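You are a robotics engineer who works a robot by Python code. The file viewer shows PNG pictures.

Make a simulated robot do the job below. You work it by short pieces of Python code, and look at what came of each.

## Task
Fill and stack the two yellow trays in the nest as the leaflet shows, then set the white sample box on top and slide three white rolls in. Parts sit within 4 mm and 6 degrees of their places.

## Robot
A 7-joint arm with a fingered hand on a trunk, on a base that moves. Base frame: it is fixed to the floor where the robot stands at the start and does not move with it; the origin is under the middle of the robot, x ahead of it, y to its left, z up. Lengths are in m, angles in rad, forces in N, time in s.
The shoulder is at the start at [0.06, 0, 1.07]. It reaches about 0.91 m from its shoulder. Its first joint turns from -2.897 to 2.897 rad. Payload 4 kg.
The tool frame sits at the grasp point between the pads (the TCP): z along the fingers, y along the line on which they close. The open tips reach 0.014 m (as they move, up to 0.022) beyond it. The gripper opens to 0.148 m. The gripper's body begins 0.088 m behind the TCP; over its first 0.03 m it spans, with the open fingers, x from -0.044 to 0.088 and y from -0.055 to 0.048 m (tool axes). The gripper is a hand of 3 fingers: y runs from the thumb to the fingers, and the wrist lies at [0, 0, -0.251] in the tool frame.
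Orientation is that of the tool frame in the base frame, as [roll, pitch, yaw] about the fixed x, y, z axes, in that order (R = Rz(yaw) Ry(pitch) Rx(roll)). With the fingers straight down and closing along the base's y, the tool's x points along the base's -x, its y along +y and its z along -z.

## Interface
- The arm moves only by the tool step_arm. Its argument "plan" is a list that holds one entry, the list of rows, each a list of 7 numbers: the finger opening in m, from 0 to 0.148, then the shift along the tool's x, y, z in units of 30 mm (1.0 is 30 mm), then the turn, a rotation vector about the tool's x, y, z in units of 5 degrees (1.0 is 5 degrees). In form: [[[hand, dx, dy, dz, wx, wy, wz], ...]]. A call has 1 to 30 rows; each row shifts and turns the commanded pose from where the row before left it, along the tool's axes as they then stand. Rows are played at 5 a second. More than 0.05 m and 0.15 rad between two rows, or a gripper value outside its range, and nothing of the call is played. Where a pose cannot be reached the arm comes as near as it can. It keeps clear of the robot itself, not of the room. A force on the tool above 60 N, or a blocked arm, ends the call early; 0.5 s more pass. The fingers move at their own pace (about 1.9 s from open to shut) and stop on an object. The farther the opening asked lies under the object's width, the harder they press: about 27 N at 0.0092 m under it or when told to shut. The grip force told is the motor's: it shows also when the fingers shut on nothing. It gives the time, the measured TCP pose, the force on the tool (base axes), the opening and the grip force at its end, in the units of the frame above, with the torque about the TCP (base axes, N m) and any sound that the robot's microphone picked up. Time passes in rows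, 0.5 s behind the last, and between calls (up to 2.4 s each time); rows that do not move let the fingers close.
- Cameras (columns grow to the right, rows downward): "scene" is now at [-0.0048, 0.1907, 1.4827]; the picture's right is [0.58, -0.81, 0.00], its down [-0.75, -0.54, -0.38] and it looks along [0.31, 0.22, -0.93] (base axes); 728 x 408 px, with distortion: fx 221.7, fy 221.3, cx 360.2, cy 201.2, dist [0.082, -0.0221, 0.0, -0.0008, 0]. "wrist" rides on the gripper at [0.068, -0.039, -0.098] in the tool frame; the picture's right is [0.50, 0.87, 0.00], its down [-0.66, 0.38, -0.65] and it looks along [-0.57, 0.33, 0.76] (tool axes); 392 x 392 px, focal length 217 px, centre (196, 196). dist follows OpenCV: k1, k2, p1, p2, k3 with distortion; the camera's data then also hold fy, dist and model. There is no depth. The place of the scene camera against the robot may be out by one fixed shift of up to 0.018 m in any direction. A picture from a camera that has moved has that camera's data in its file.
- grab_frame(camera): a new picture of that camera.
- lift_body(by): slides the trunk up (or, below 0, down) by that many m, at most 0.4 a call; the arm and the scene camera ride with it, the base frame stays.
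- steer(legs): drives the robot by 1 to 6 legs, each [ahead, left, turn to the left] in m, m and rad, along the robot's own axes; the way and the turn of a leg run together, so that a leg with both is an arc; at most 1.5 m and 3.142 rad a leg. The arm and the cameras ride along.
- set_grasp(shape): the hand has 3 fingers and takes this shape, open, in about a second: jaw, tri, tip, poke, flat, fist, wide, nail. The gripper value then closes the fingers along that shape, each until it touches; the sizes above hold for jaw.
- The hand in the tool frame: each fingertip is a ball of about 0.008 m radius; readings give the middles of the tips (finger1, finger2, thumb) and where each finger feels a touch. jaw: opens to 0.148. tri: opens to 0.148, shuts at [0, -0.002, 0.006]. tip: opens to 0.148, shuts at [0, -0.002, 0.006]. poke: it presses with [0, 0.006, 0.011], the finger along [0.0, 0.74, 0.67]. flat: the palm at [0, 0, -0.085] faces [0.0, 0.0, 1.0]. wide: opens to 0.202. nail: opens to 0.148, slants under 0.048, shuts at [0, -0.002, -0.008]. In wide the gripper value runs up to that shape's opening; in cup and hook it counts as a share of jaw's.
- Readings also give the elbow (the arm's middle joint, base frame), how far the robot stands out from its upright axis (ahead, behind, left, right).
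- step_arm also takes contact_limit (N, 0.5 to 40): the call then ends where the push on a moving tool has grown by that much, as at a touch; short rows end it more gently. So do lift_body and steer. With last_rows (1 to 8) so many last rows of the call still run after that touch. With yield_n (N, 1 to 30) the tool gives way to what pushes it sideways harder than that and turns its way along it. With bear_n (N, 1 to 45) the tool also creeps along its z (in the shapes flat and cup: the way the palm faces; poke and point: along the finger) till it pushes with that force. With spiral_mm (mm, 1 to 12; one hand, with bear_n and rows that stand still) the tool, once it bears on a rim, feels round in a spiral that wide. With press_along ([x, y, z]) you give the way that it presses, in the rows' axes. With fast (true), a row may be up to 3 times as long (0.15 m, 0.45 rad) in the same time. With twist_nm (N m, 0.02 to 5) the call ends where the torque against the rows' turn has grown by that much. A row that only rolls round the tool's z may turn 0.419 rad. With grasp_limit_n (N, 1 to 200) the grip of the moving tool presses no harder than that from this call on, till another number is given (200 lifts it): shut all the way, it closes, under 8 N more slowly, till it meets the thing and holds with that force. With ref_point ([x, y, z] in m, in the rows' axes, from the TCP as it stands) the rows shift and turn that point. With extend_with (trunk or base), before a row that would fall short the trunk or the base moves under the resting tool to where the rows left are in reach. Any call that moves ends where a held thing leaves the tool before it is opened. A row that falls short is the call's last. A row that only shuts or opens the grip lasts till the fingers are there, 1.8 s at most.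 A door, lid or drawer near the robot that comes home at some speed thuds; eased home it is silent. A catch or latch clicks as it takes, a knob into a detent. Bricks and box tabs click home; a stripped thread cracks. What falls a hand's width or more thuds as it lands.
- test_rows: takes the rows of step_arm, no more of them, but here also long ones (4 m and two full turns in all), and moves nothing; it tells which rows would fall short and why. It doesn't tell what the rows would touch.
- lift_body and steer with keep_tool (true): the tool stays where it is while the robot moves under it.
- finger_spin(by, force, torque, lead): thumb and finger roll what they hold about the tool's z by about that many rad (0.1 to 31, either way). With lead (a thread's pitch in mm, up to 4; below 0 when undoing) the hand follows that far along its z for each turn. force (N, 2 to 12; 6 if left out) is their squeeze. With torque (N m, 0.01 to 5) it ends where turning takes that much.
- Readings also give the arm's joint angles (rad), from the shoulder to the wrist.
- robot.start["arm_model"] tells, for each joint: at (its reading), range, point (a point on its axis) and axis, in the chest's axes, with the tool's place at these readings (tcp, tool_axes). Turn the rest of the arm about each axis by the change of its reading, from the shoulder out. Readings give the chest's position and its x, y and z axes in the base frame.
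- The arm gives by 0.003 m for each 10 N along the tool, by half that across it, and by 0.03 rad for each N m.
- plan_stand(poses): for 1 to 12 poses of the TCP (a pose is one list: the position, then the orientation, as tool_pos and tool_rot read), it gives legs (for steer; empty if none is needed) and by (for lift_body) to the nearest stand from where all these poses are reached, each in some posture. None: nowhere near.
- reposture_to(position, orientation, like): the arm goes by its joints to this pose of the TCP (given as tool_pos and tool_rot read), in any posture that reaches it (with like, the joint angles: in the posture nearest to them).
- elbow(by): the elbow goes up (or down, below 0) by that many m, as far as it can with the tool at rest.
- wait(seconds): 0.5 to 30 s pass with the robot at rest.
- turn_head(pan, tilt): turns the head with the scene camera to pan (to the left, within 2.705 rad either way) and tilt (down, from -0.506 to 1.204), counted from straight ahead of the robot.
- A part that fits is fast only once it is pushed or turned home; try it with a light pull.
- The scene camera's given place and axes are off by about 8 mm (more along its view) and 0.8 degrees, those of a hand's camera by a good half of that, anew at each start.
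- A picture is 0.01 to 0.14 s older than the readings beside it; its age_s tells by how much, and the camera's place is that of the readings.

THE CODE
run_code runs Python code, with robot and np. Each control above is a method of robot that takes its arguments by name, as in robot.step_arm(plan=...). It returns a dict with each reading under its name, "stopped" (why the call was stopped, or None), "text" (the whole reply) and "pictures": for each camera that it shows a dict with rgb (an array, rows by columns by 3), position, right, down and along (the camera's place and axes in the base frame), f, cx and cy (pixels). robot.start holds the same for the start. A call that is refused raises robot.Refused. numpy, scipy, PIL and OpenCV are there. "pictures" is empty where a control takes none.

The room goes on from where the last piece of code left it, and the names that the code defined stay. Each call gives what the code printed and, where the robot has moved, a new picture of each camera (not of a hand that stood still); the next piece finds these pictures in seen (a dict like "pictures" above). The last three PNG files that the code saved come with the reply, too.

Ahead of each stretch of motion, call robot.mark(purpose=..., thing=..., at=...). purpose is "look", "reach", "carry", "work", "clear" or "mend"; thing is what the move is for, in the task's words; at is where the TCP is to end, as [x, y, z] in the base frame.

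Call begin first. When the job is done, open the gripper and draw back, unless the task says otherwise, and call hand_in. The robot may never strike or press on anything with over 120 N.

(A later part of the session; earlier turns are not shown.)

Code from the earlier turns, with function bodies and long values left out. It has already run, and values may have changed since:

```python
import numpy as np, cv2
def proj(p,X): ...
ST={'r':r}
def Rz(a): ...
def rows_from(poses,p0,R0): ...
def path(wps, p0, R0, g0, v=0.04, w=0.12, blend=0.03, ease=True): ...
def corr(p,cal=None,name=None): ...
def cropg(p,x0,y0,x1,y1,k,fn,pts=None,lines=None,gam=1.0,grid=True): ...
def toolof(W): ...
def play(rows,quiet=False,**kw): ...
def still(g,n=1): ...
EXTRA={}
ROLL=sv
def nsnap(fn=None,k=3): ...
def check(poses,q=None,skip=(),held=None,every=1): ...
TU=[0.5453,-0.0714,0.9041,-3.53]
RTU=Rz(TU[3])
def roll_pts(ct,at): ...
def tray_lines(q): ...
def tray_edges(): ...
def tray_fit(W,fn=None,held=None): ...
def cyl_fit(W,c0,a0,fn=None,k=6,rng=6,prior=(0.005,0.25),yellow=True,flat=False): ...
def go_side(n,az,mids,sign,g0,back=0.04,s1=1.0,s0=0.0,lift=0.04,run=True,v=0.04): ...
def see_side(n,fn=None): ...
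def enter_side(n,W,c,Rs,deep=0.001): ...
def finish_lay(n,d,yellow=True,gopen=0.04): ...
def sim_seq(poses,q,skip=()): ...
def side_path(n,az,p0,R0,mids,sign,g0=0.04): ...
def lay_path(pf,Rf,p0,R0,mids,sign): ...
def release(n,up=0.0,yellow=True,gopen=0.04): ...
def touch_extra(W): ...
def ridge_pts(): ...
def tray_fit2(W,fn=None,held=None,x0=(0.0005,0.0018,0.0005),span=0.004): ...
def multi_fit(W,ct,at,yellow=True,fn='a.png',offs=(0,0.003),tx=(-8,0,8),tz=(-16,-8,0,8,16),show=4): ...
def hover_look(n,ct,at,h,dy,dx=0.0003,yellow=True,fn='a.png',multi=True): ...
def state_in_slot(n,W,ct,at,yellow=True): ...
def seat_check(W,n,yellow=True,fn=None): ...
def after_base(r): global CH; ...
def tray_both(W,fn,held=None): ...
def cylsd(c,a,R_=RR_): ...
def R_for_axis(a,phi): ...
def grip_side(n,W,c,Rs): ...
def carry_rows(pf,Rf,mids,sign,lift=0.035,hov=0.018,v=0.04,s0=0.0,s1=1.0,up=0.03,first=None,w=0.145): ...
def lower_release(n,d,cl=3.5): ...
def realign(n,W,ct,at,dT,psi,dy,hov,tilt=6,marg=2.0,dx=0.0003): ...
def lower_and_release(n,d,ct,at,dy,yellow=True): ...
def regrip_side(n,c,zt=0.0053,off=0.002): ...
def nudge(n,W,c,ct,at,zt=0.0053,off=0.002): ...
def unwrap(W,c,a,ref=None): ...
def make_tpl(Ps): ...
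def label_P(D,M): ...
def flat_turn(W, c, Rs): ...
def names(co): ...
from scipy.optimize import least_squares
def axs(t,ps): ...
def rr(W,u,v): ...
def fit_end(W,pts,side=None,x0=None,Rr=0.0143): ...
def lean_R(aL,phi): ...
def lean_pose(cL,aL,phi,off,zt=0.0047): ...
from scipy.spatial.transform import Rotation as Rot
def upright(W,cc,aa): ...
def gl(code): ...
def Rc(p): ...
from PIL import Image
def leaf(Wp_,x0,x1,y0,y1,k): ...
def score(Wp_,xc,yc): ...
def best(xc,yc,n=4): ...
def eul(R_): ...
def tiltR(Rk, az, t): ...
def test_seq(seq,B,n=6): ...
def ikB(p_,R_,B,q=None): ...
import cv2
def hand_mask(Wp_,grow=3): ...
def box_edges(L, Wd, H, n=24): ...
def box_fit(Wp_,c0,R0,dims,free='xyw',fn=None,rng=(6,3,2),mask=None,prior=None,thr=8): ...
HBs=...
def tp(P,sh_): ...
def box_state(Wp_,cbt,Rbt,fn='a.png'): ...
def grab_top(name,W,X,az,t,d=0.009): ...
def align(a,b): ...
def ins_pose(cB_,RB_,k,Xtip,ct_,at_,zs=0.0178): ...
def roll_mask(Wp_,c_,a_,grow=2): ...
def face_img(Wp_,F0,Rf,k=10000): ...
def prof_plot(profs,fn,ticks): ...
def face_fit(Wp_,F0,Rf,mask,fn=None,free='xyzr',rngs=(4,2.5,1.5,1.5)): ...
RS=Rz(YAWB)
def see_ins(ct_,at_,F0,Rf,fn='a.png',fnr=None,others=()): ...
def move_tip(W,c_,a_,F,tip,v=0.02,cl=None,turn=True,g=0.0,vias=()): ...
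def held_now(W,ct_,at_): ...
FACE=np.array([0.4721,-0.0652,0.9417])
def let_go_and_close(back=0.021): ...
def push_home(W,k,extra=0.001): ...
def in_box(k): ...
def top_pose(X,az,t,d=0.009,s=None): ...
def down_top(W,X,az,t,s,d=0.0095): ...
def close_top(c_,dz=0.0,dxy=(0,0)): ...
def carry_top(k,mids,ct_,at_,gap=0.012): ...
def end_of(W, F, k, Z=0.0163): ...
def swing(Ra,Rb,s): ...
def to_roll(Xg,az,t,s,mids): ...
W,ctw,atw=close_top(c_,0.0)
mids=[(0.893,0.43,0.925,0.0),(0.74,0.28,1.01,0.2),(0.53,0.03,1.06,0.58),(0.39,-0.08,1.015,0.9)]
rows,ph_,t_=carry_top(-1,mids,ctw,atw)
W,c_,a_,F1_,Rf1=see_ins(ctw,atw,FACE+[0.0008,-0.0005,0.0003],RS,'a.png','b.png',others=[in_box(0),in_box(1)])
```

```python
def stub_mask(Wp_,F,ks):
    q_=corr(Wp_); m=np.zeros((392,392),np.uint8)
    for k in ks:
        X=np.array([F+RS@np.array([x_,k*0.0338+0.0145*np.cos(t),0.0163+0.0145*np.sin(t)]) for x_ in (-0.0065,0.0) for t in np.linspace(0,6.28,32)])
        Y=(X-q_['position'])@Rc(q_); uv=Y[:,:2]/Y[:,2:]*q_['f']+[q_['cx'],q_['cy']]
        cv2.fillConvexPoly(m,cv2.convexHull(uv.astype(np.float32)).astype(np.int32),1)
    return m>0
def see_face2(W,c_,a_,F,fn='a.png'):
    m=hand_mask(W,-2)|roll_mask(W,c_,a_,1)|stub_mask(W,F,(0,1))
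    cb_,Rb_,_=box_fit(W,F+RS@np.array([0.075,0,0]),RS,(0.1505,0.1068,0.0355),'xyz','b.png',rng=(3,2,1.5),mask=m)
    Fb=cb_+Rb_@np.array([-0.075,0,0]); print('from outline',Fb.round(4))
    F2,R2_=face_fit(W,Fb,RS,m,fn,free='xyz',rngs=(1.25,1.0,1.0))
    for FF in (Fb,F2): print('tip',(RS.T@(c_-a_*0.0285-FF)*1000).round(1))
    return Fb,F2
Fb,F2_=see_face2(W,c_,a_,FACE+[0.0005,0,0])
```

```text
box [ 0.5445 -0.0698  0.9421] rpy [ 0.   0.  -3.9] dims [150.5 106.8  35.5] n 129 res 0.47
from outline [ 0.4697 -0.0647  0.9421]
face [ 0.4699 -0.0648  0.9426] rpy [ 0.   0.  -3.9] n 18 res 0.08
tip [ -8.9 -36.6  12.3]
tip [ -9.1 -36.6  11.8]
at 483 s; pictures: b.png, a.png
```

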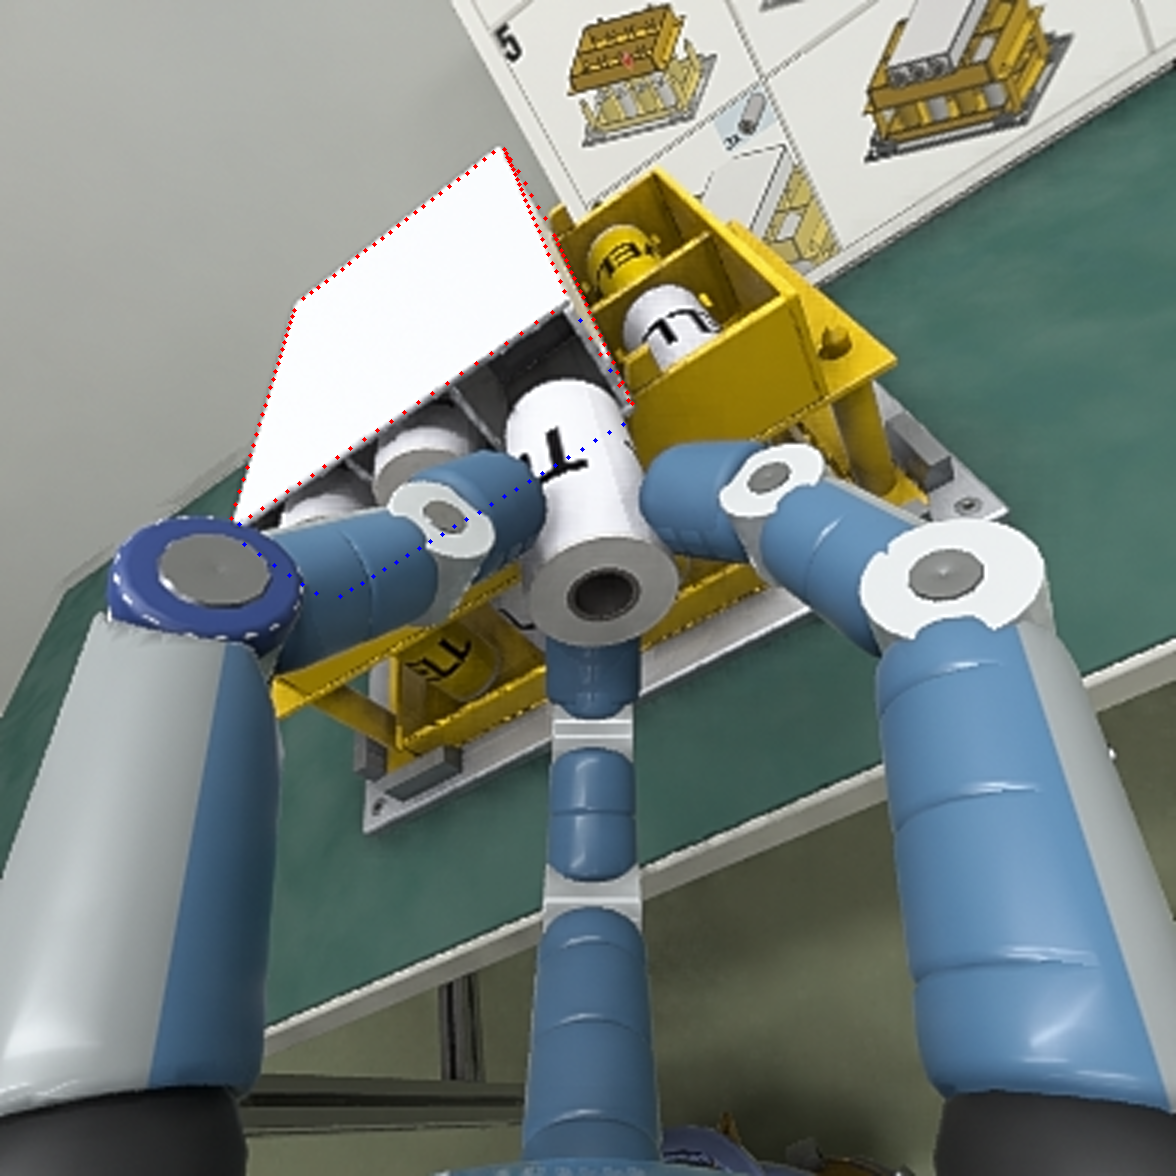

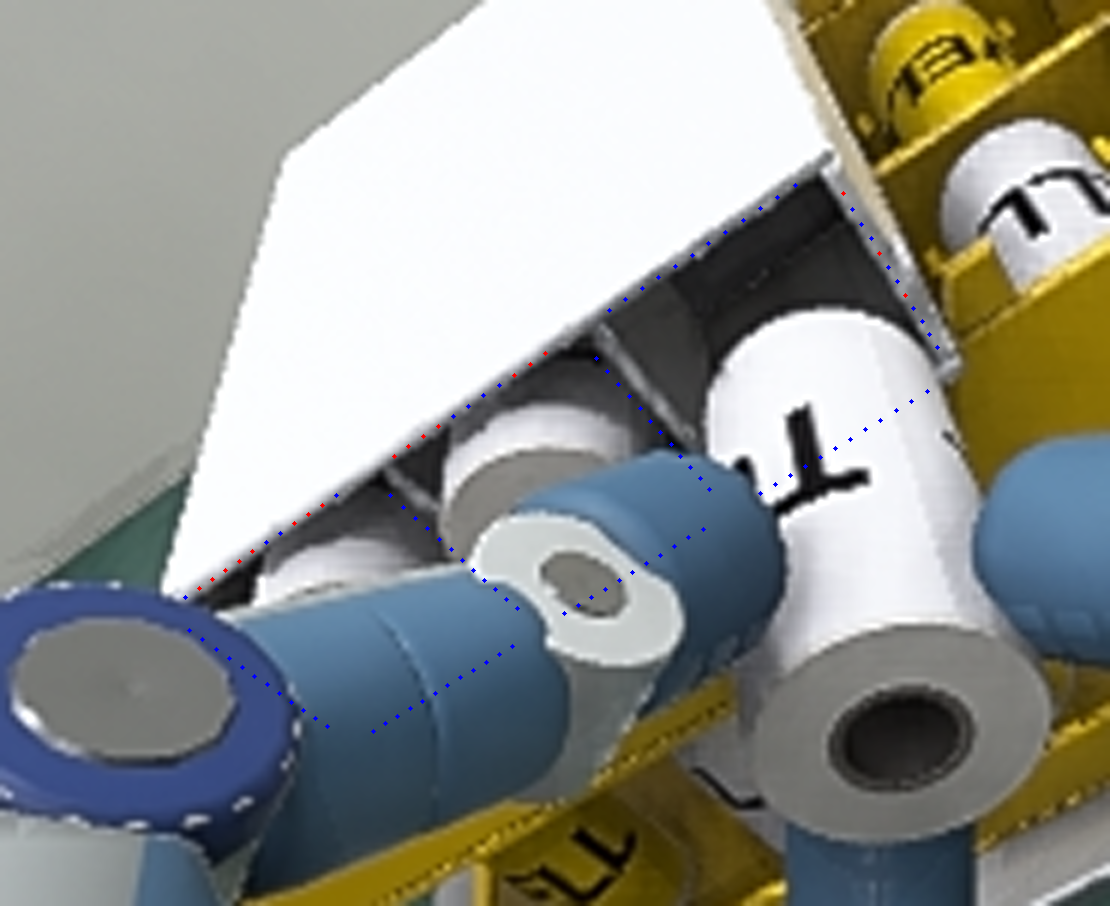

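```python
cropg(W,70,90,220,190,10,'a.png')
```

```text
at 483 s; pictures: a.png
```

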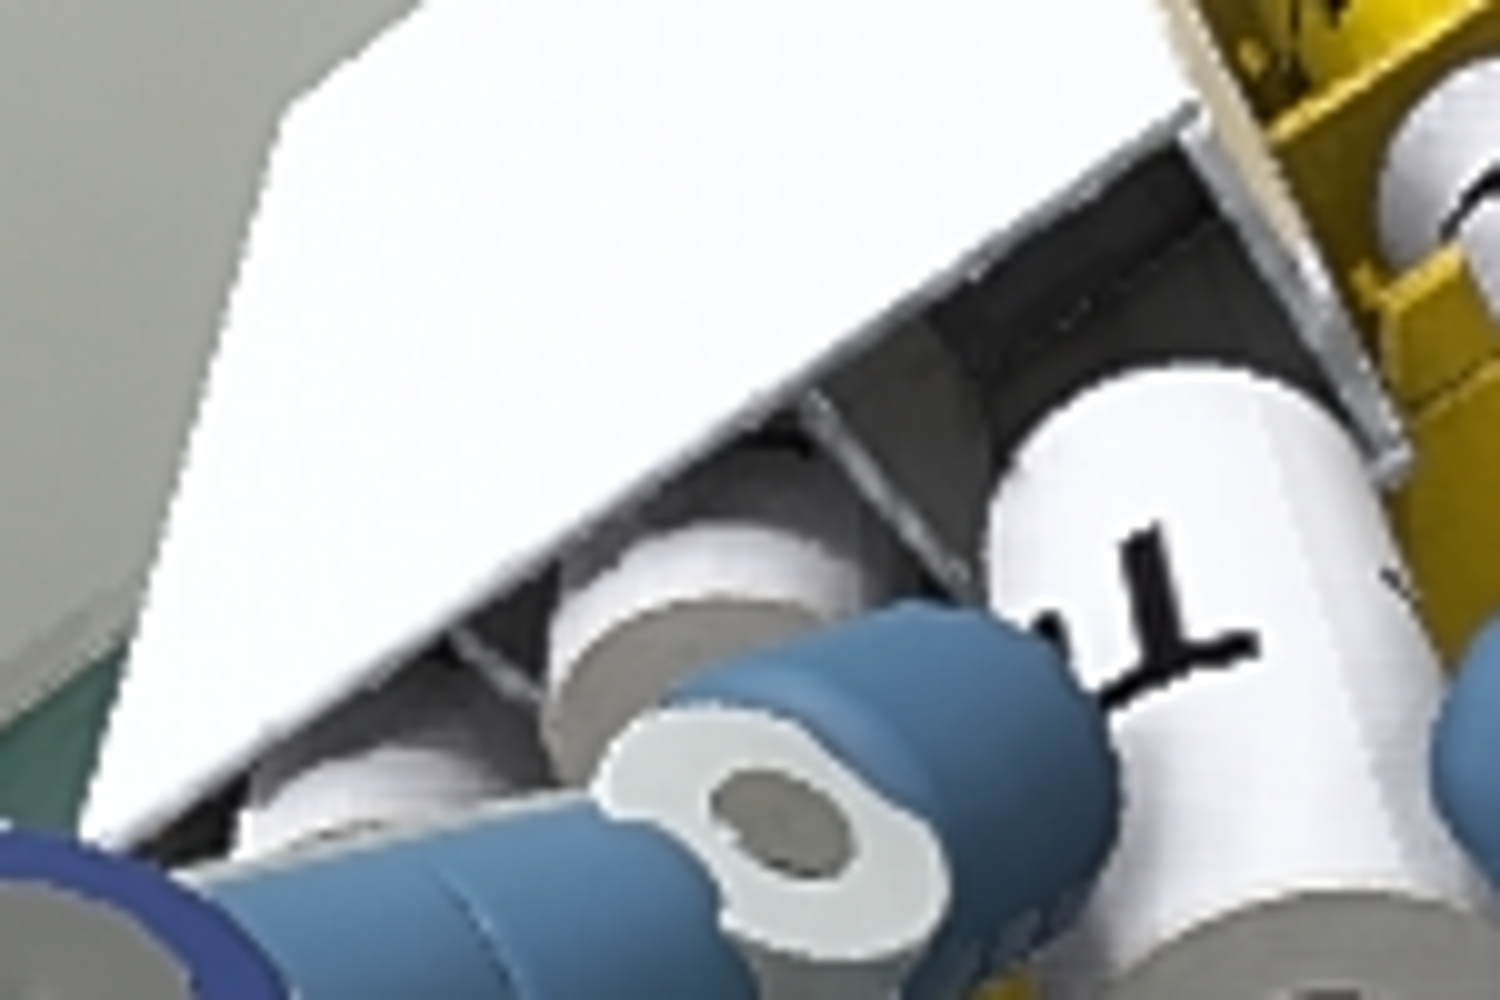

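```python
def pick_fit(W,F,pts,lines,x0,y0,k):
    q_=corr(W)
    def pr(X):
        Y=(X-q_['position'])@Rc(q_); return Y[:2]/Y[2]*q_['f']+[q_['cx'],q_['cy']]
    def res(x):
        R_=Rot.from_rotvec(x[3:]).as_matrix()@RS; r_=[]
        for (Y,Z),uv in pts: r_+=list(pr(F+x[:3]+R_@np.array([0,Y,Z])/1000)-(np.array(uv)/k+[x0,y0]-0.5))
        for (Y,Z),d,uv in lines:
            a0=pr(F+x[:3]+R_@np.array([0,Y,Z])/1000); a1=pr(F+x[:3]+R_@np.array([0,Y+d[0],Z+d[1]])/1000); t=(a1-a0)/np.linalg.norm(a1-a0); e=np.array(uv)/k+[x0,y0]-0.5-a0
            r_.append(t[0]*e[1]-t[1]*e[0])
        return np.concatenate([r_,x[:3]/0.004*0.4,x[3:]/0.012*0.4])
    o_=least_squares(res,np.zeros(6),x_scale=0.001); print('face',(F+o_.x[:3]).round(4),np.degrees(o_.x[3:]).round(2),o_.fun[:-6].round(1))
    R_=Rot.from_rotvec(o_.x[3:]).as_matrix()@RS
    # return the level-frame origin that puts the right slot where it was seen
    return F+o_.x[:3]+(R_-RS)@np.array([0,-0.034,0.0177])
pts=[((-52.1,34.1),(1185,115)),((-52.1,1.1),(1390,466)),((-16.5,34.1),(798,385)),((16.5,34.1),(445,622))]
lines=[((-16.5,20),(0,5),(950,565)),((16.5,20),(0,5),(525,690)),((-52.1,20),(0,5),(1285,290)),((40,34.1),(5,0),(200,790)),((-35,34.1),(5,0),(1000,243))]
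F3=pick_fit(W,FACE+[0.0005,0,0],pts,lines,70,90,10)
print((RS.T@(c_-a_*0.0285-F3)*1000).round(1))
```

```text
face [ 0.4763 -0.0649  0.9398] [0.31 0.32 0.85] [ 0.3  0.3  0.4 -0.7 -1.   0.4  0.6 -0.4  1.2 -0.2 -0.6 -0.1  0.2]
[-16.1 -36.8  14.7]
at 483 s; pictures: none, as the robot has not moved
```

```python
F4=np.array([0.4727,-0.0657,0.9418])
p,R=toolof(W); ctw=R.T@(c_-p); atw=R.T@a_
r=move_tip(W,c_,a_,F4,(-0.0025,-0.0340,0.0178),v=0.006,turn=True,vias=[(-0.008,-0.0342,0.0175)])
W=nsnap(); p,R=toolof(W)
c_,a_,o_=cyl_fit(W,p+R@ctw,R@atw,None,yellow=False); print(o_,R.T@(c_-p)*1000,R.T@a_)
print('tip',(RS.T@(c_-a_*0.0285-F4)*1000).round(1),RS.T@a_)
def overlay(W,F,x0,y0,x1,y1,k,fn):
    q_=corr(W); im=cv2.resize(np.asarray(W['rgb']).astype(np.uint8)[y0:y1,x0:x1],None,fx=k,fy=k,interpolation=cv2.INTER_CUBIC)
    P=[(Y,Z) for Y in (-52.1,-16.5,16.5,52.1) for Z in np.linspace(1.1,34.1,12)]+[(Y,Z) for Z in (1.1,34.1) for Y in np.linspace(-52.1,52.1,36)]
    for Y,Z in P:
        uv=np.ravel(proj(q_,F+RS@np.array([0,Y,Z])/1000)); cv2.circle(im,(int((uv[0]-x0+.5)*k),int((uv[1]-y0+.5)*k)),2,(255,0,0),-1)
    Image.fromarray(im).save(fn)
overlay(W,F4,70,90,230,200,9,'a.png')
```

```text
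t 484.2 stop None | pos [ 0.4176 -0.0949  0.9649] err mm [0.9 0.4 0. ] mrad [-1.  5.  4.] rd [-1.6 -2.1 -0.7] F [0.6, 0.2, 0.0] T [-0.01, 0.0, 0.01] w 0.0252 gf 12.0 q [1.473, 0.709, -0.237, 2.234, 1.653, 1.571, -0.309]
  > fingertips: [[0.0166, 0.0099, 0.0054], [-0.0178, 0.0108, 0.0045], [0.0, -0.0187, 0.005]]
  > touch: [[0.0121, 0.0082, 0.0051], [-0.0139, 0.0091, 0.0049], [0.0003, -0.0126, 0.0059]]
(116, 0.29) [-2.6998 -0.1719 23.1465] [ 0.0192  0.1686 -0.9855]
tip [ -1.6 -32.7  18.7] [-1.     -0.0006  0.0006]
at 484 s; pictures: scene, wrist, a.png
```

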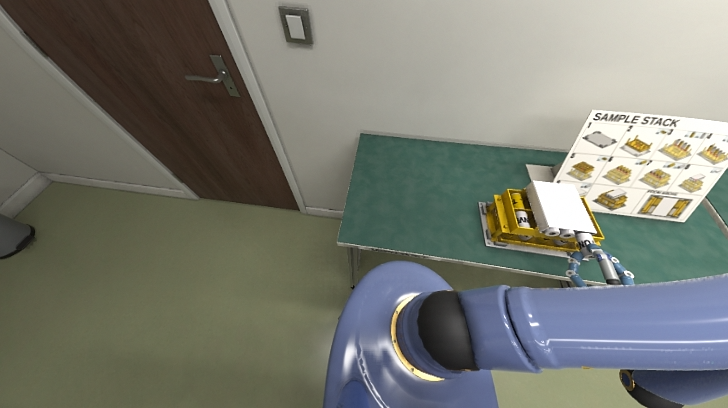

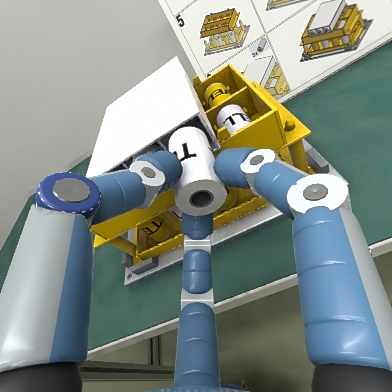

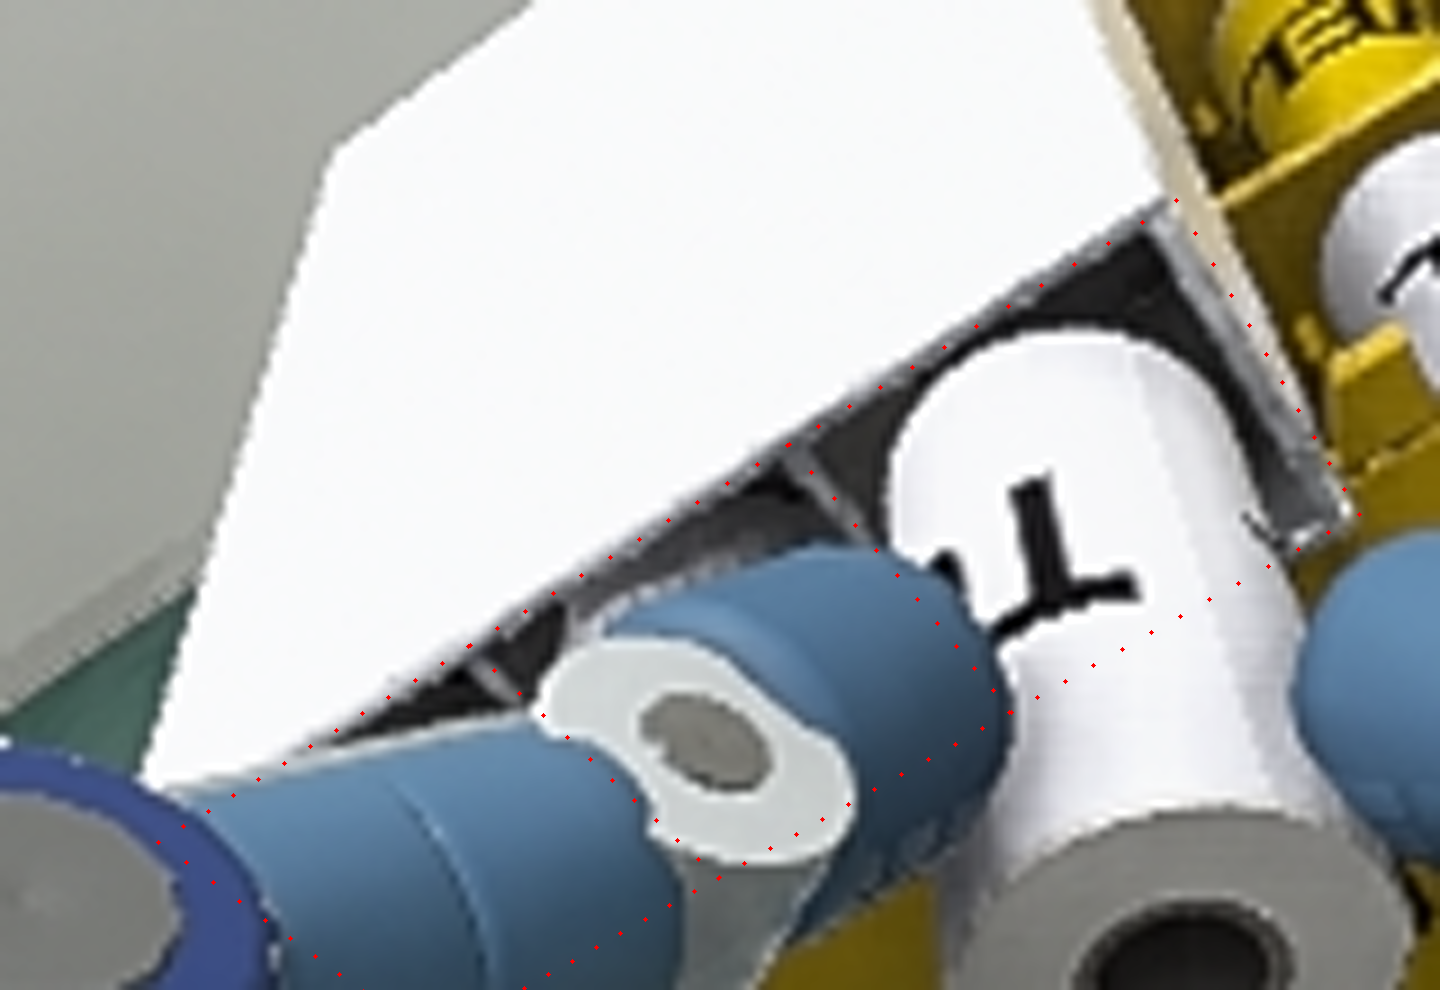

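```python
ctw=R.T@(c_-p); atw=R.T@a_
r=move_tip(W,c_,a_,F4,(0.031,-0.0330,0.0178),v=0.0045,cl=2.5,turn=False,vias=[(0.002,-0.0329,0.0182)])
W=nsnap(); c_,a_=held_now(W,ctw,atw); print(RS.T@(c_-a_*0.0285-F4)*1000)
cropg(W,70,70,310,250,5,'a.png')
```

```text
t 486.4 stop None | pos [ 0.4507 -0.0984  0.9638] err mm [ 1.4 -0.7 -0.2] mrad [-2.  5.  4.] rd [-2.4 -1.2 -2. ] F [0.8, 0.5, -0.9] T [0.01, 0.01, 0.0] w 0.0252 gf 11.9 q [1.419, 0.707, -0.195, 2.232, 1.731, 1.525, -0.304]
  > fingertips: [[0.0166, 0.0099, 0.0054], [-0.0178, 0.0108, 0.0045], [0.0, -0.0187, 0.005]]
  > touch: [[0.0121, 0.0084, 0.0051], [-0.0143, 0.0095, 0.0051], [0.0002, -0.0123, 0.006]]
[ 31.632  -34.0588  17.6654]
at 486 s; pictures: scene, wrist, a.png
```

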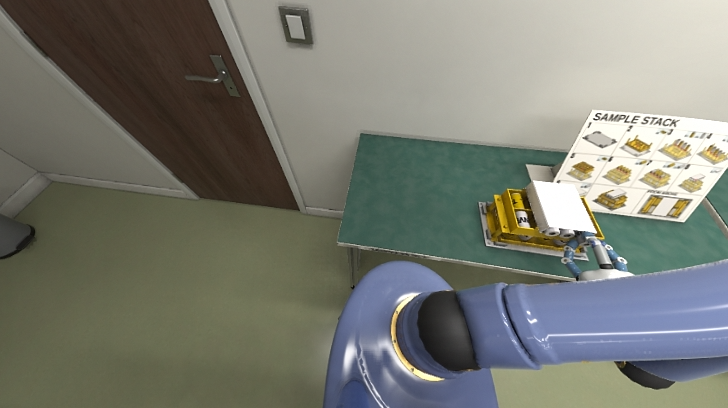

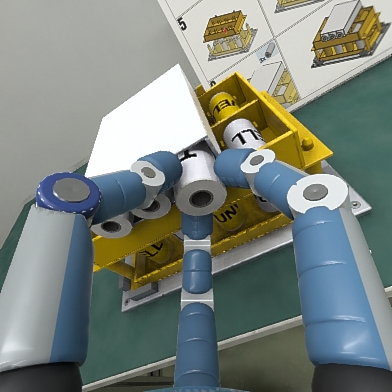

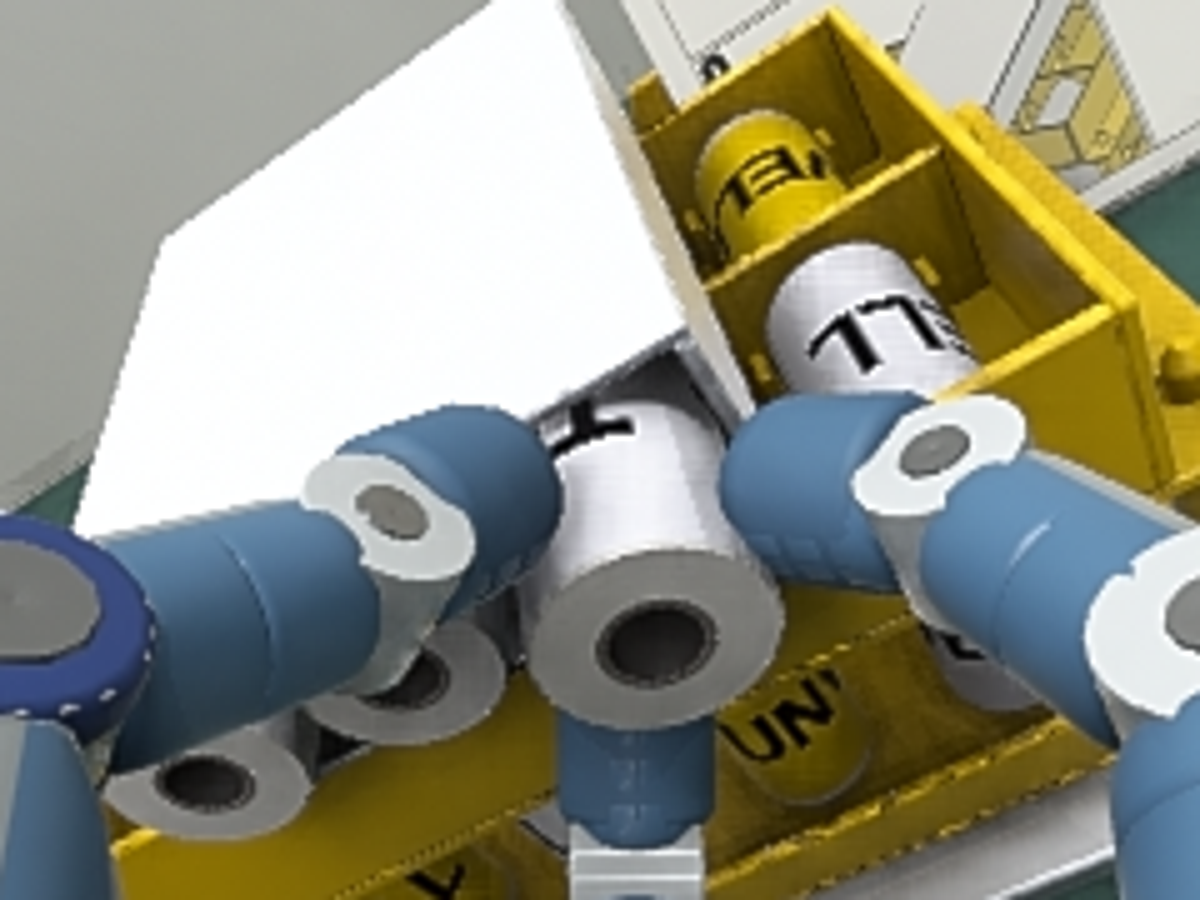

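```python
r=let_go_and_close(0.027)
W=nsnap(); cropg(W,70,70,310,250,5,'b.png')
W=push_home(W,-1,0.0)
```

```text
t 490.3 stop None | pos [ 0.4222 -0.0956  0.9633] err mm [-0.1  0.3  0.1] mrad [-1.  5.  3.] rd [-0.5 -1.8 -1.4] F [0.0, -1.1, 0.9] T [-0.01, 0.01, 0.0] w 0.0064 gf 0.1 q [1.463, 0.712, -0.23, 2.234, 1.667, 1.564, -0.311]
  > fingertips: [[0.0062, 0.0033, 0.0036], [-0.0068, 0.0023, 0.0042], [-0.0002, -0.008, 0.0043]]
t 492.7 stop stopped in row 9: the force on the tool changed by as much as was asked; the commanded pose now lies on the row's line, as far along as the tool got | pos [ 0.4467 -0.0975  0.9589] err mm [-5.1  0.2  0.3] mrad [-1.  3.  2.] rd [-1.2 -2.1  0. ] F [-1.6, 0.0, -0.2] T [0.01, 0.0, 0.0] w 0.0045 gf 0.1 q [1.424, 0.723, -0.197, 2.232, 1.728, 1.531, -0.318]
  > fingertips: [[0.0085, 0.0044, 0.006], [-0.0088, 0.0045, 0.0056], [-0.0005, -0.0106, 0.006]]
  > touch: [-, -, [-0.0036, -0.0109, 0.0153]]
  > stopped in row 9: the force on the tool changed by as much as was asked; the commanded pose now lies on the row's line, as far along as the tool got
tips [array([-18.1, -44.1,  16.9]), array([-18.2, -29.2,   8.1]), array([-15.4, -28.9,  25.1])]
at 493 s; pictures: scene, wrist, b.png, a.png
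```

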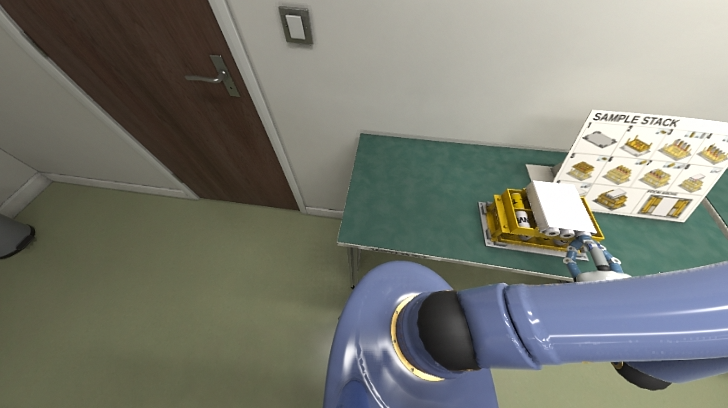

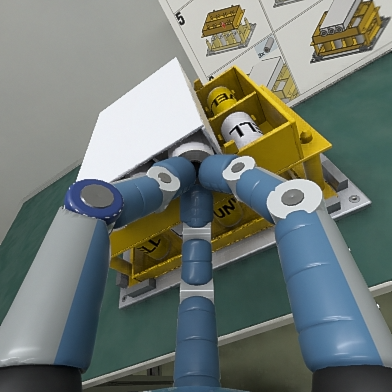

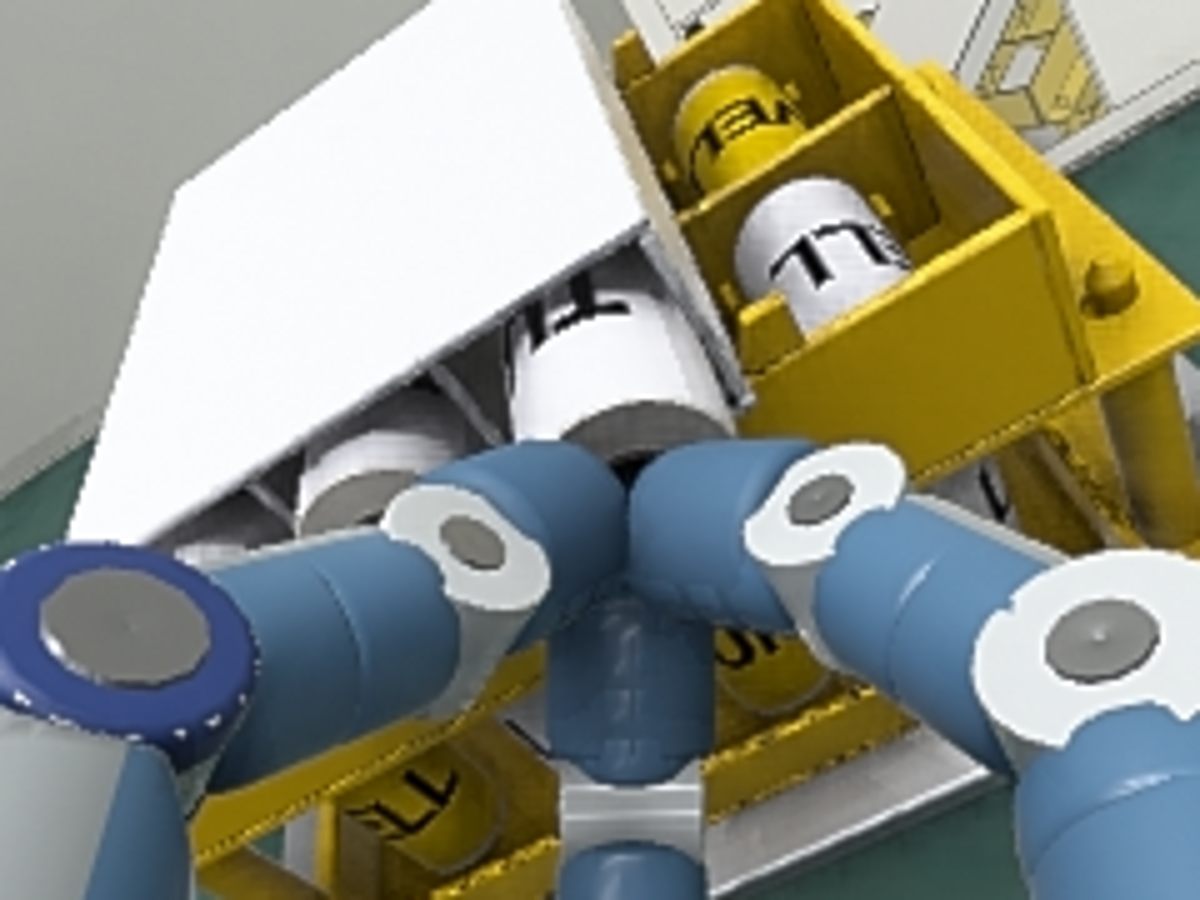

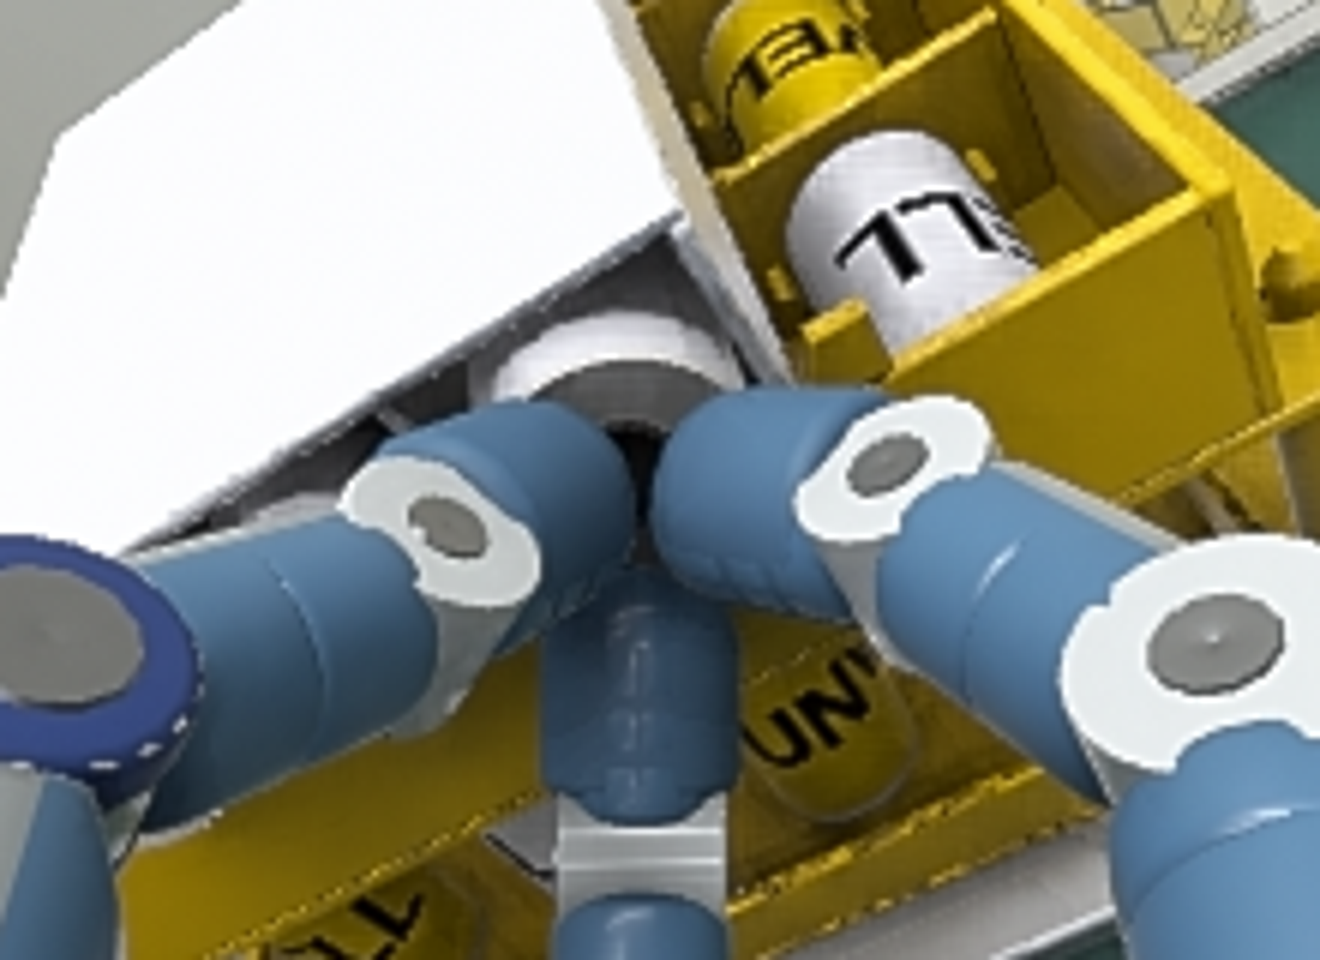

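```python
EXTRA['S2']=cylsd(in_box(-1),RS[:,0])
pc_,Rc_=ST['cmd']
Re=np.stack([RS[:,1],RS[:,2],RS[:,0]],1)@Rz(120)
pe=FACE+RS@np.array([-0.095,-0.012,0.012])
poses=path([(pc_+RS@np.array([-0.03,0,0.001]),Rc_,0.02),(pe,Re,0.148)],pc_,Rc_,ST['g'],0.02,0.1,0.015)
rows=rows_from(poses,pc_,Rc_)
t_=robot.test_rows(plan=[rows])['text']; print(len(rows),t_.split('fingertips')[0][:300]); check(poses)
if 'every row' in t_:
    robot.mark(purpose='clear',thing='finished sample stack',at=[float(v) for v in pe])
    r=play(rows+still(0.148,1))
    WF=nsnap('a.png',4)
```

```text
9 every row is in reach

hand mm [(10.9, 'S2'), (27.4, 'S2'), (38.6, 'S0'), (45.2, 'S0'), (53.9, 'S0'), (55.9, 'table'), (44.5, 'table'), (37.0, 'table'), (34.3, 'table')] min (10.9, 'S2', 0) | arm (0.201, 'table') ik 0.0 q [ 1.68  0.85 -0.15  2.17  1.45  1.7  -0.93] margin 0.3
t 495.2 stop None | pos [ 0.3777 -0.0701  0.9527] err mm [ 1.2  0.6 -1. ] mrad [ 0. -2.  3.] rd [-2.  -1.8 -0.8] F [-0.4, 0.1, 0.3] T [-0.02, 0.01, 0.01] w 0.1035 gf 0.0 q [1.618, 0.859, -0.215, 2.159, 1.463, 1.749, -0.932]
  > fingertips: [[0.0524, 0.0297, 0.0068], [-0.0522, 0.0302, 0.0058], [-0.0004, -0.0622, 0.0066]]
at 496 s; pictures: scene, wrist, a.png
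```

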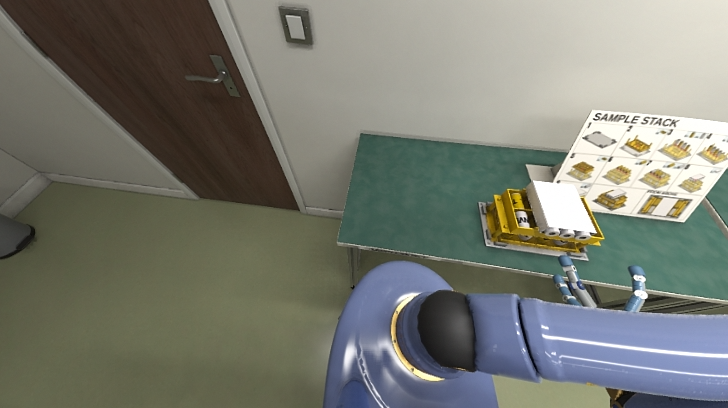

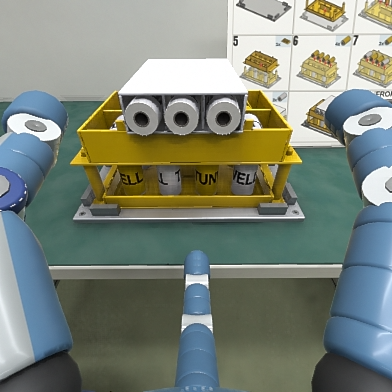

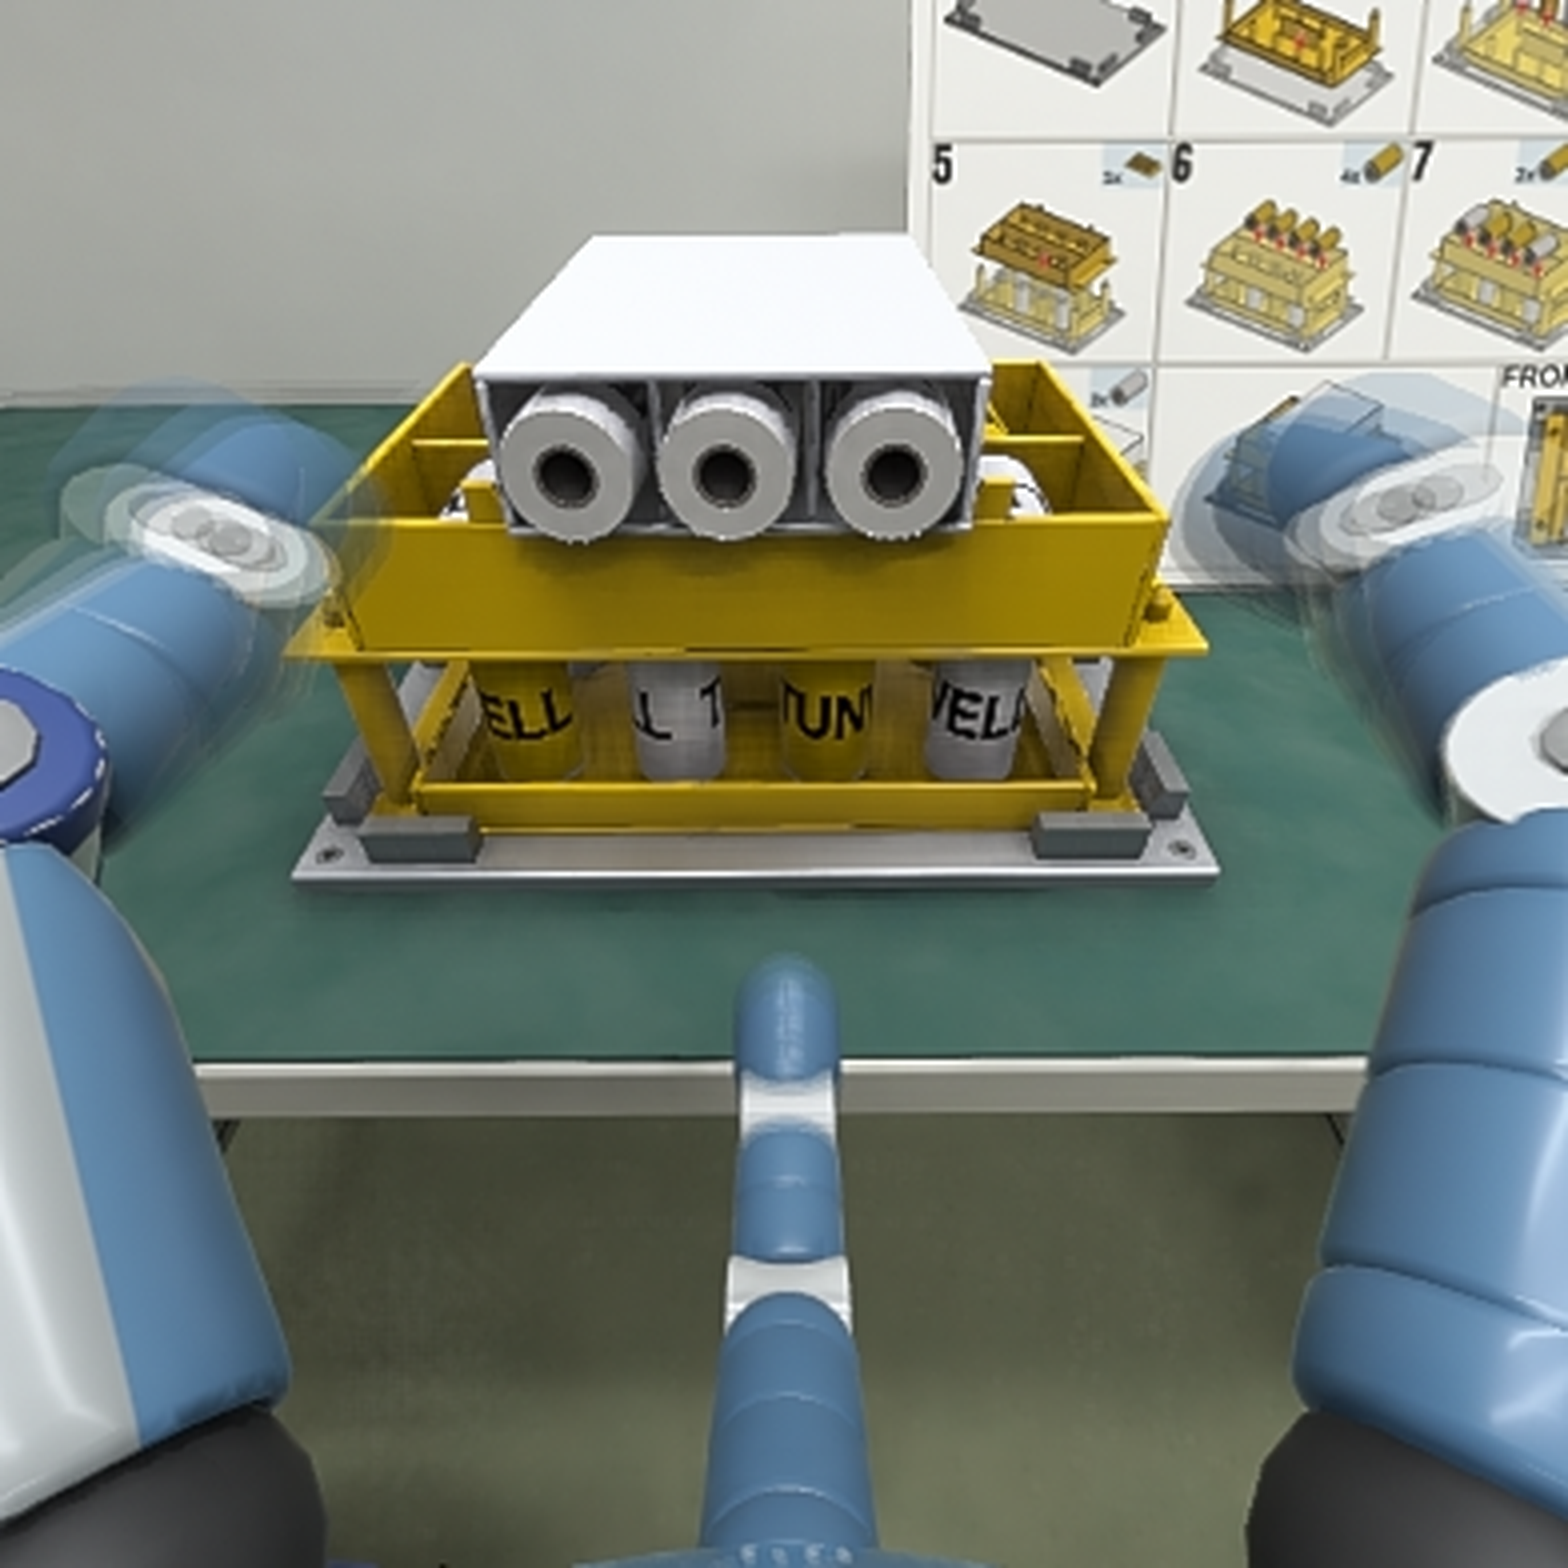

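```python
WF=nsnap(); print(WF['r']['gripper_width'])
m=hand_mask(WF,0)|stub_mask(WF,FACE,(-1,0,1))
Ff,Rff=face_fit(WF,FACE,RS,m,'a.png',free='xyzr',rngs=(2.5,1.5,1.25,1.25))
for k in (1,0,-1): print(k,end_of(WF,Ff,k))
cb_,Rb_,_=box_fit(WF,Ff+RS@np.array([0.075,0,0]),RS,(0.150,0.1062,0.035),'xyzrpw',None,rng=(2,1.5),mask=m)
p,R=toolof(WF)
s_=tray_fit2(WF,'b.png',held=np.hstack([(cb_+HBs[:,:3]@Rb_.T-p)@R,HBs[:,3:]]))
ctr=np.array(TU[:3])+s_+[0,0,0.0382]
print('box rel tray (outline)',(RTU.T@(cb_-ctr)*1000).round(1),'(face)',(RTU.T@(Ff+RS@np.array([0.075,0,0])-ctr)*1000).round(1))
cropg(WF,60,50,320,230,6,'c.png')
```

```text
0.1035
face [ 0.473  -0.0655  0.9412] rpy [-0.46 -0.03 -3.9 ] n 57 res 0.11
1 (array([-7.8, 35.9, 16.3]), 154)
0 (array([-7.1,  2.1, 16.3]), 155)
-1 (array([ -6.6, -33.7,  16.3]), 162)
box [ 0.5465 -0.0697  0.9416] rpy [-0.09 -0.48 -3.37] dims [150.  106.2  35. ] n 117 res 0.21
tray (ridges) shift mm [-1.   2.2 -1.2] n 80 score 0.75
box rel tray (outline) [ 2.2 -0.4  0.5] (face) [ 3.6 -1.2  0.1]
at 496 s; pictures: a.png, b.png, c.png
```

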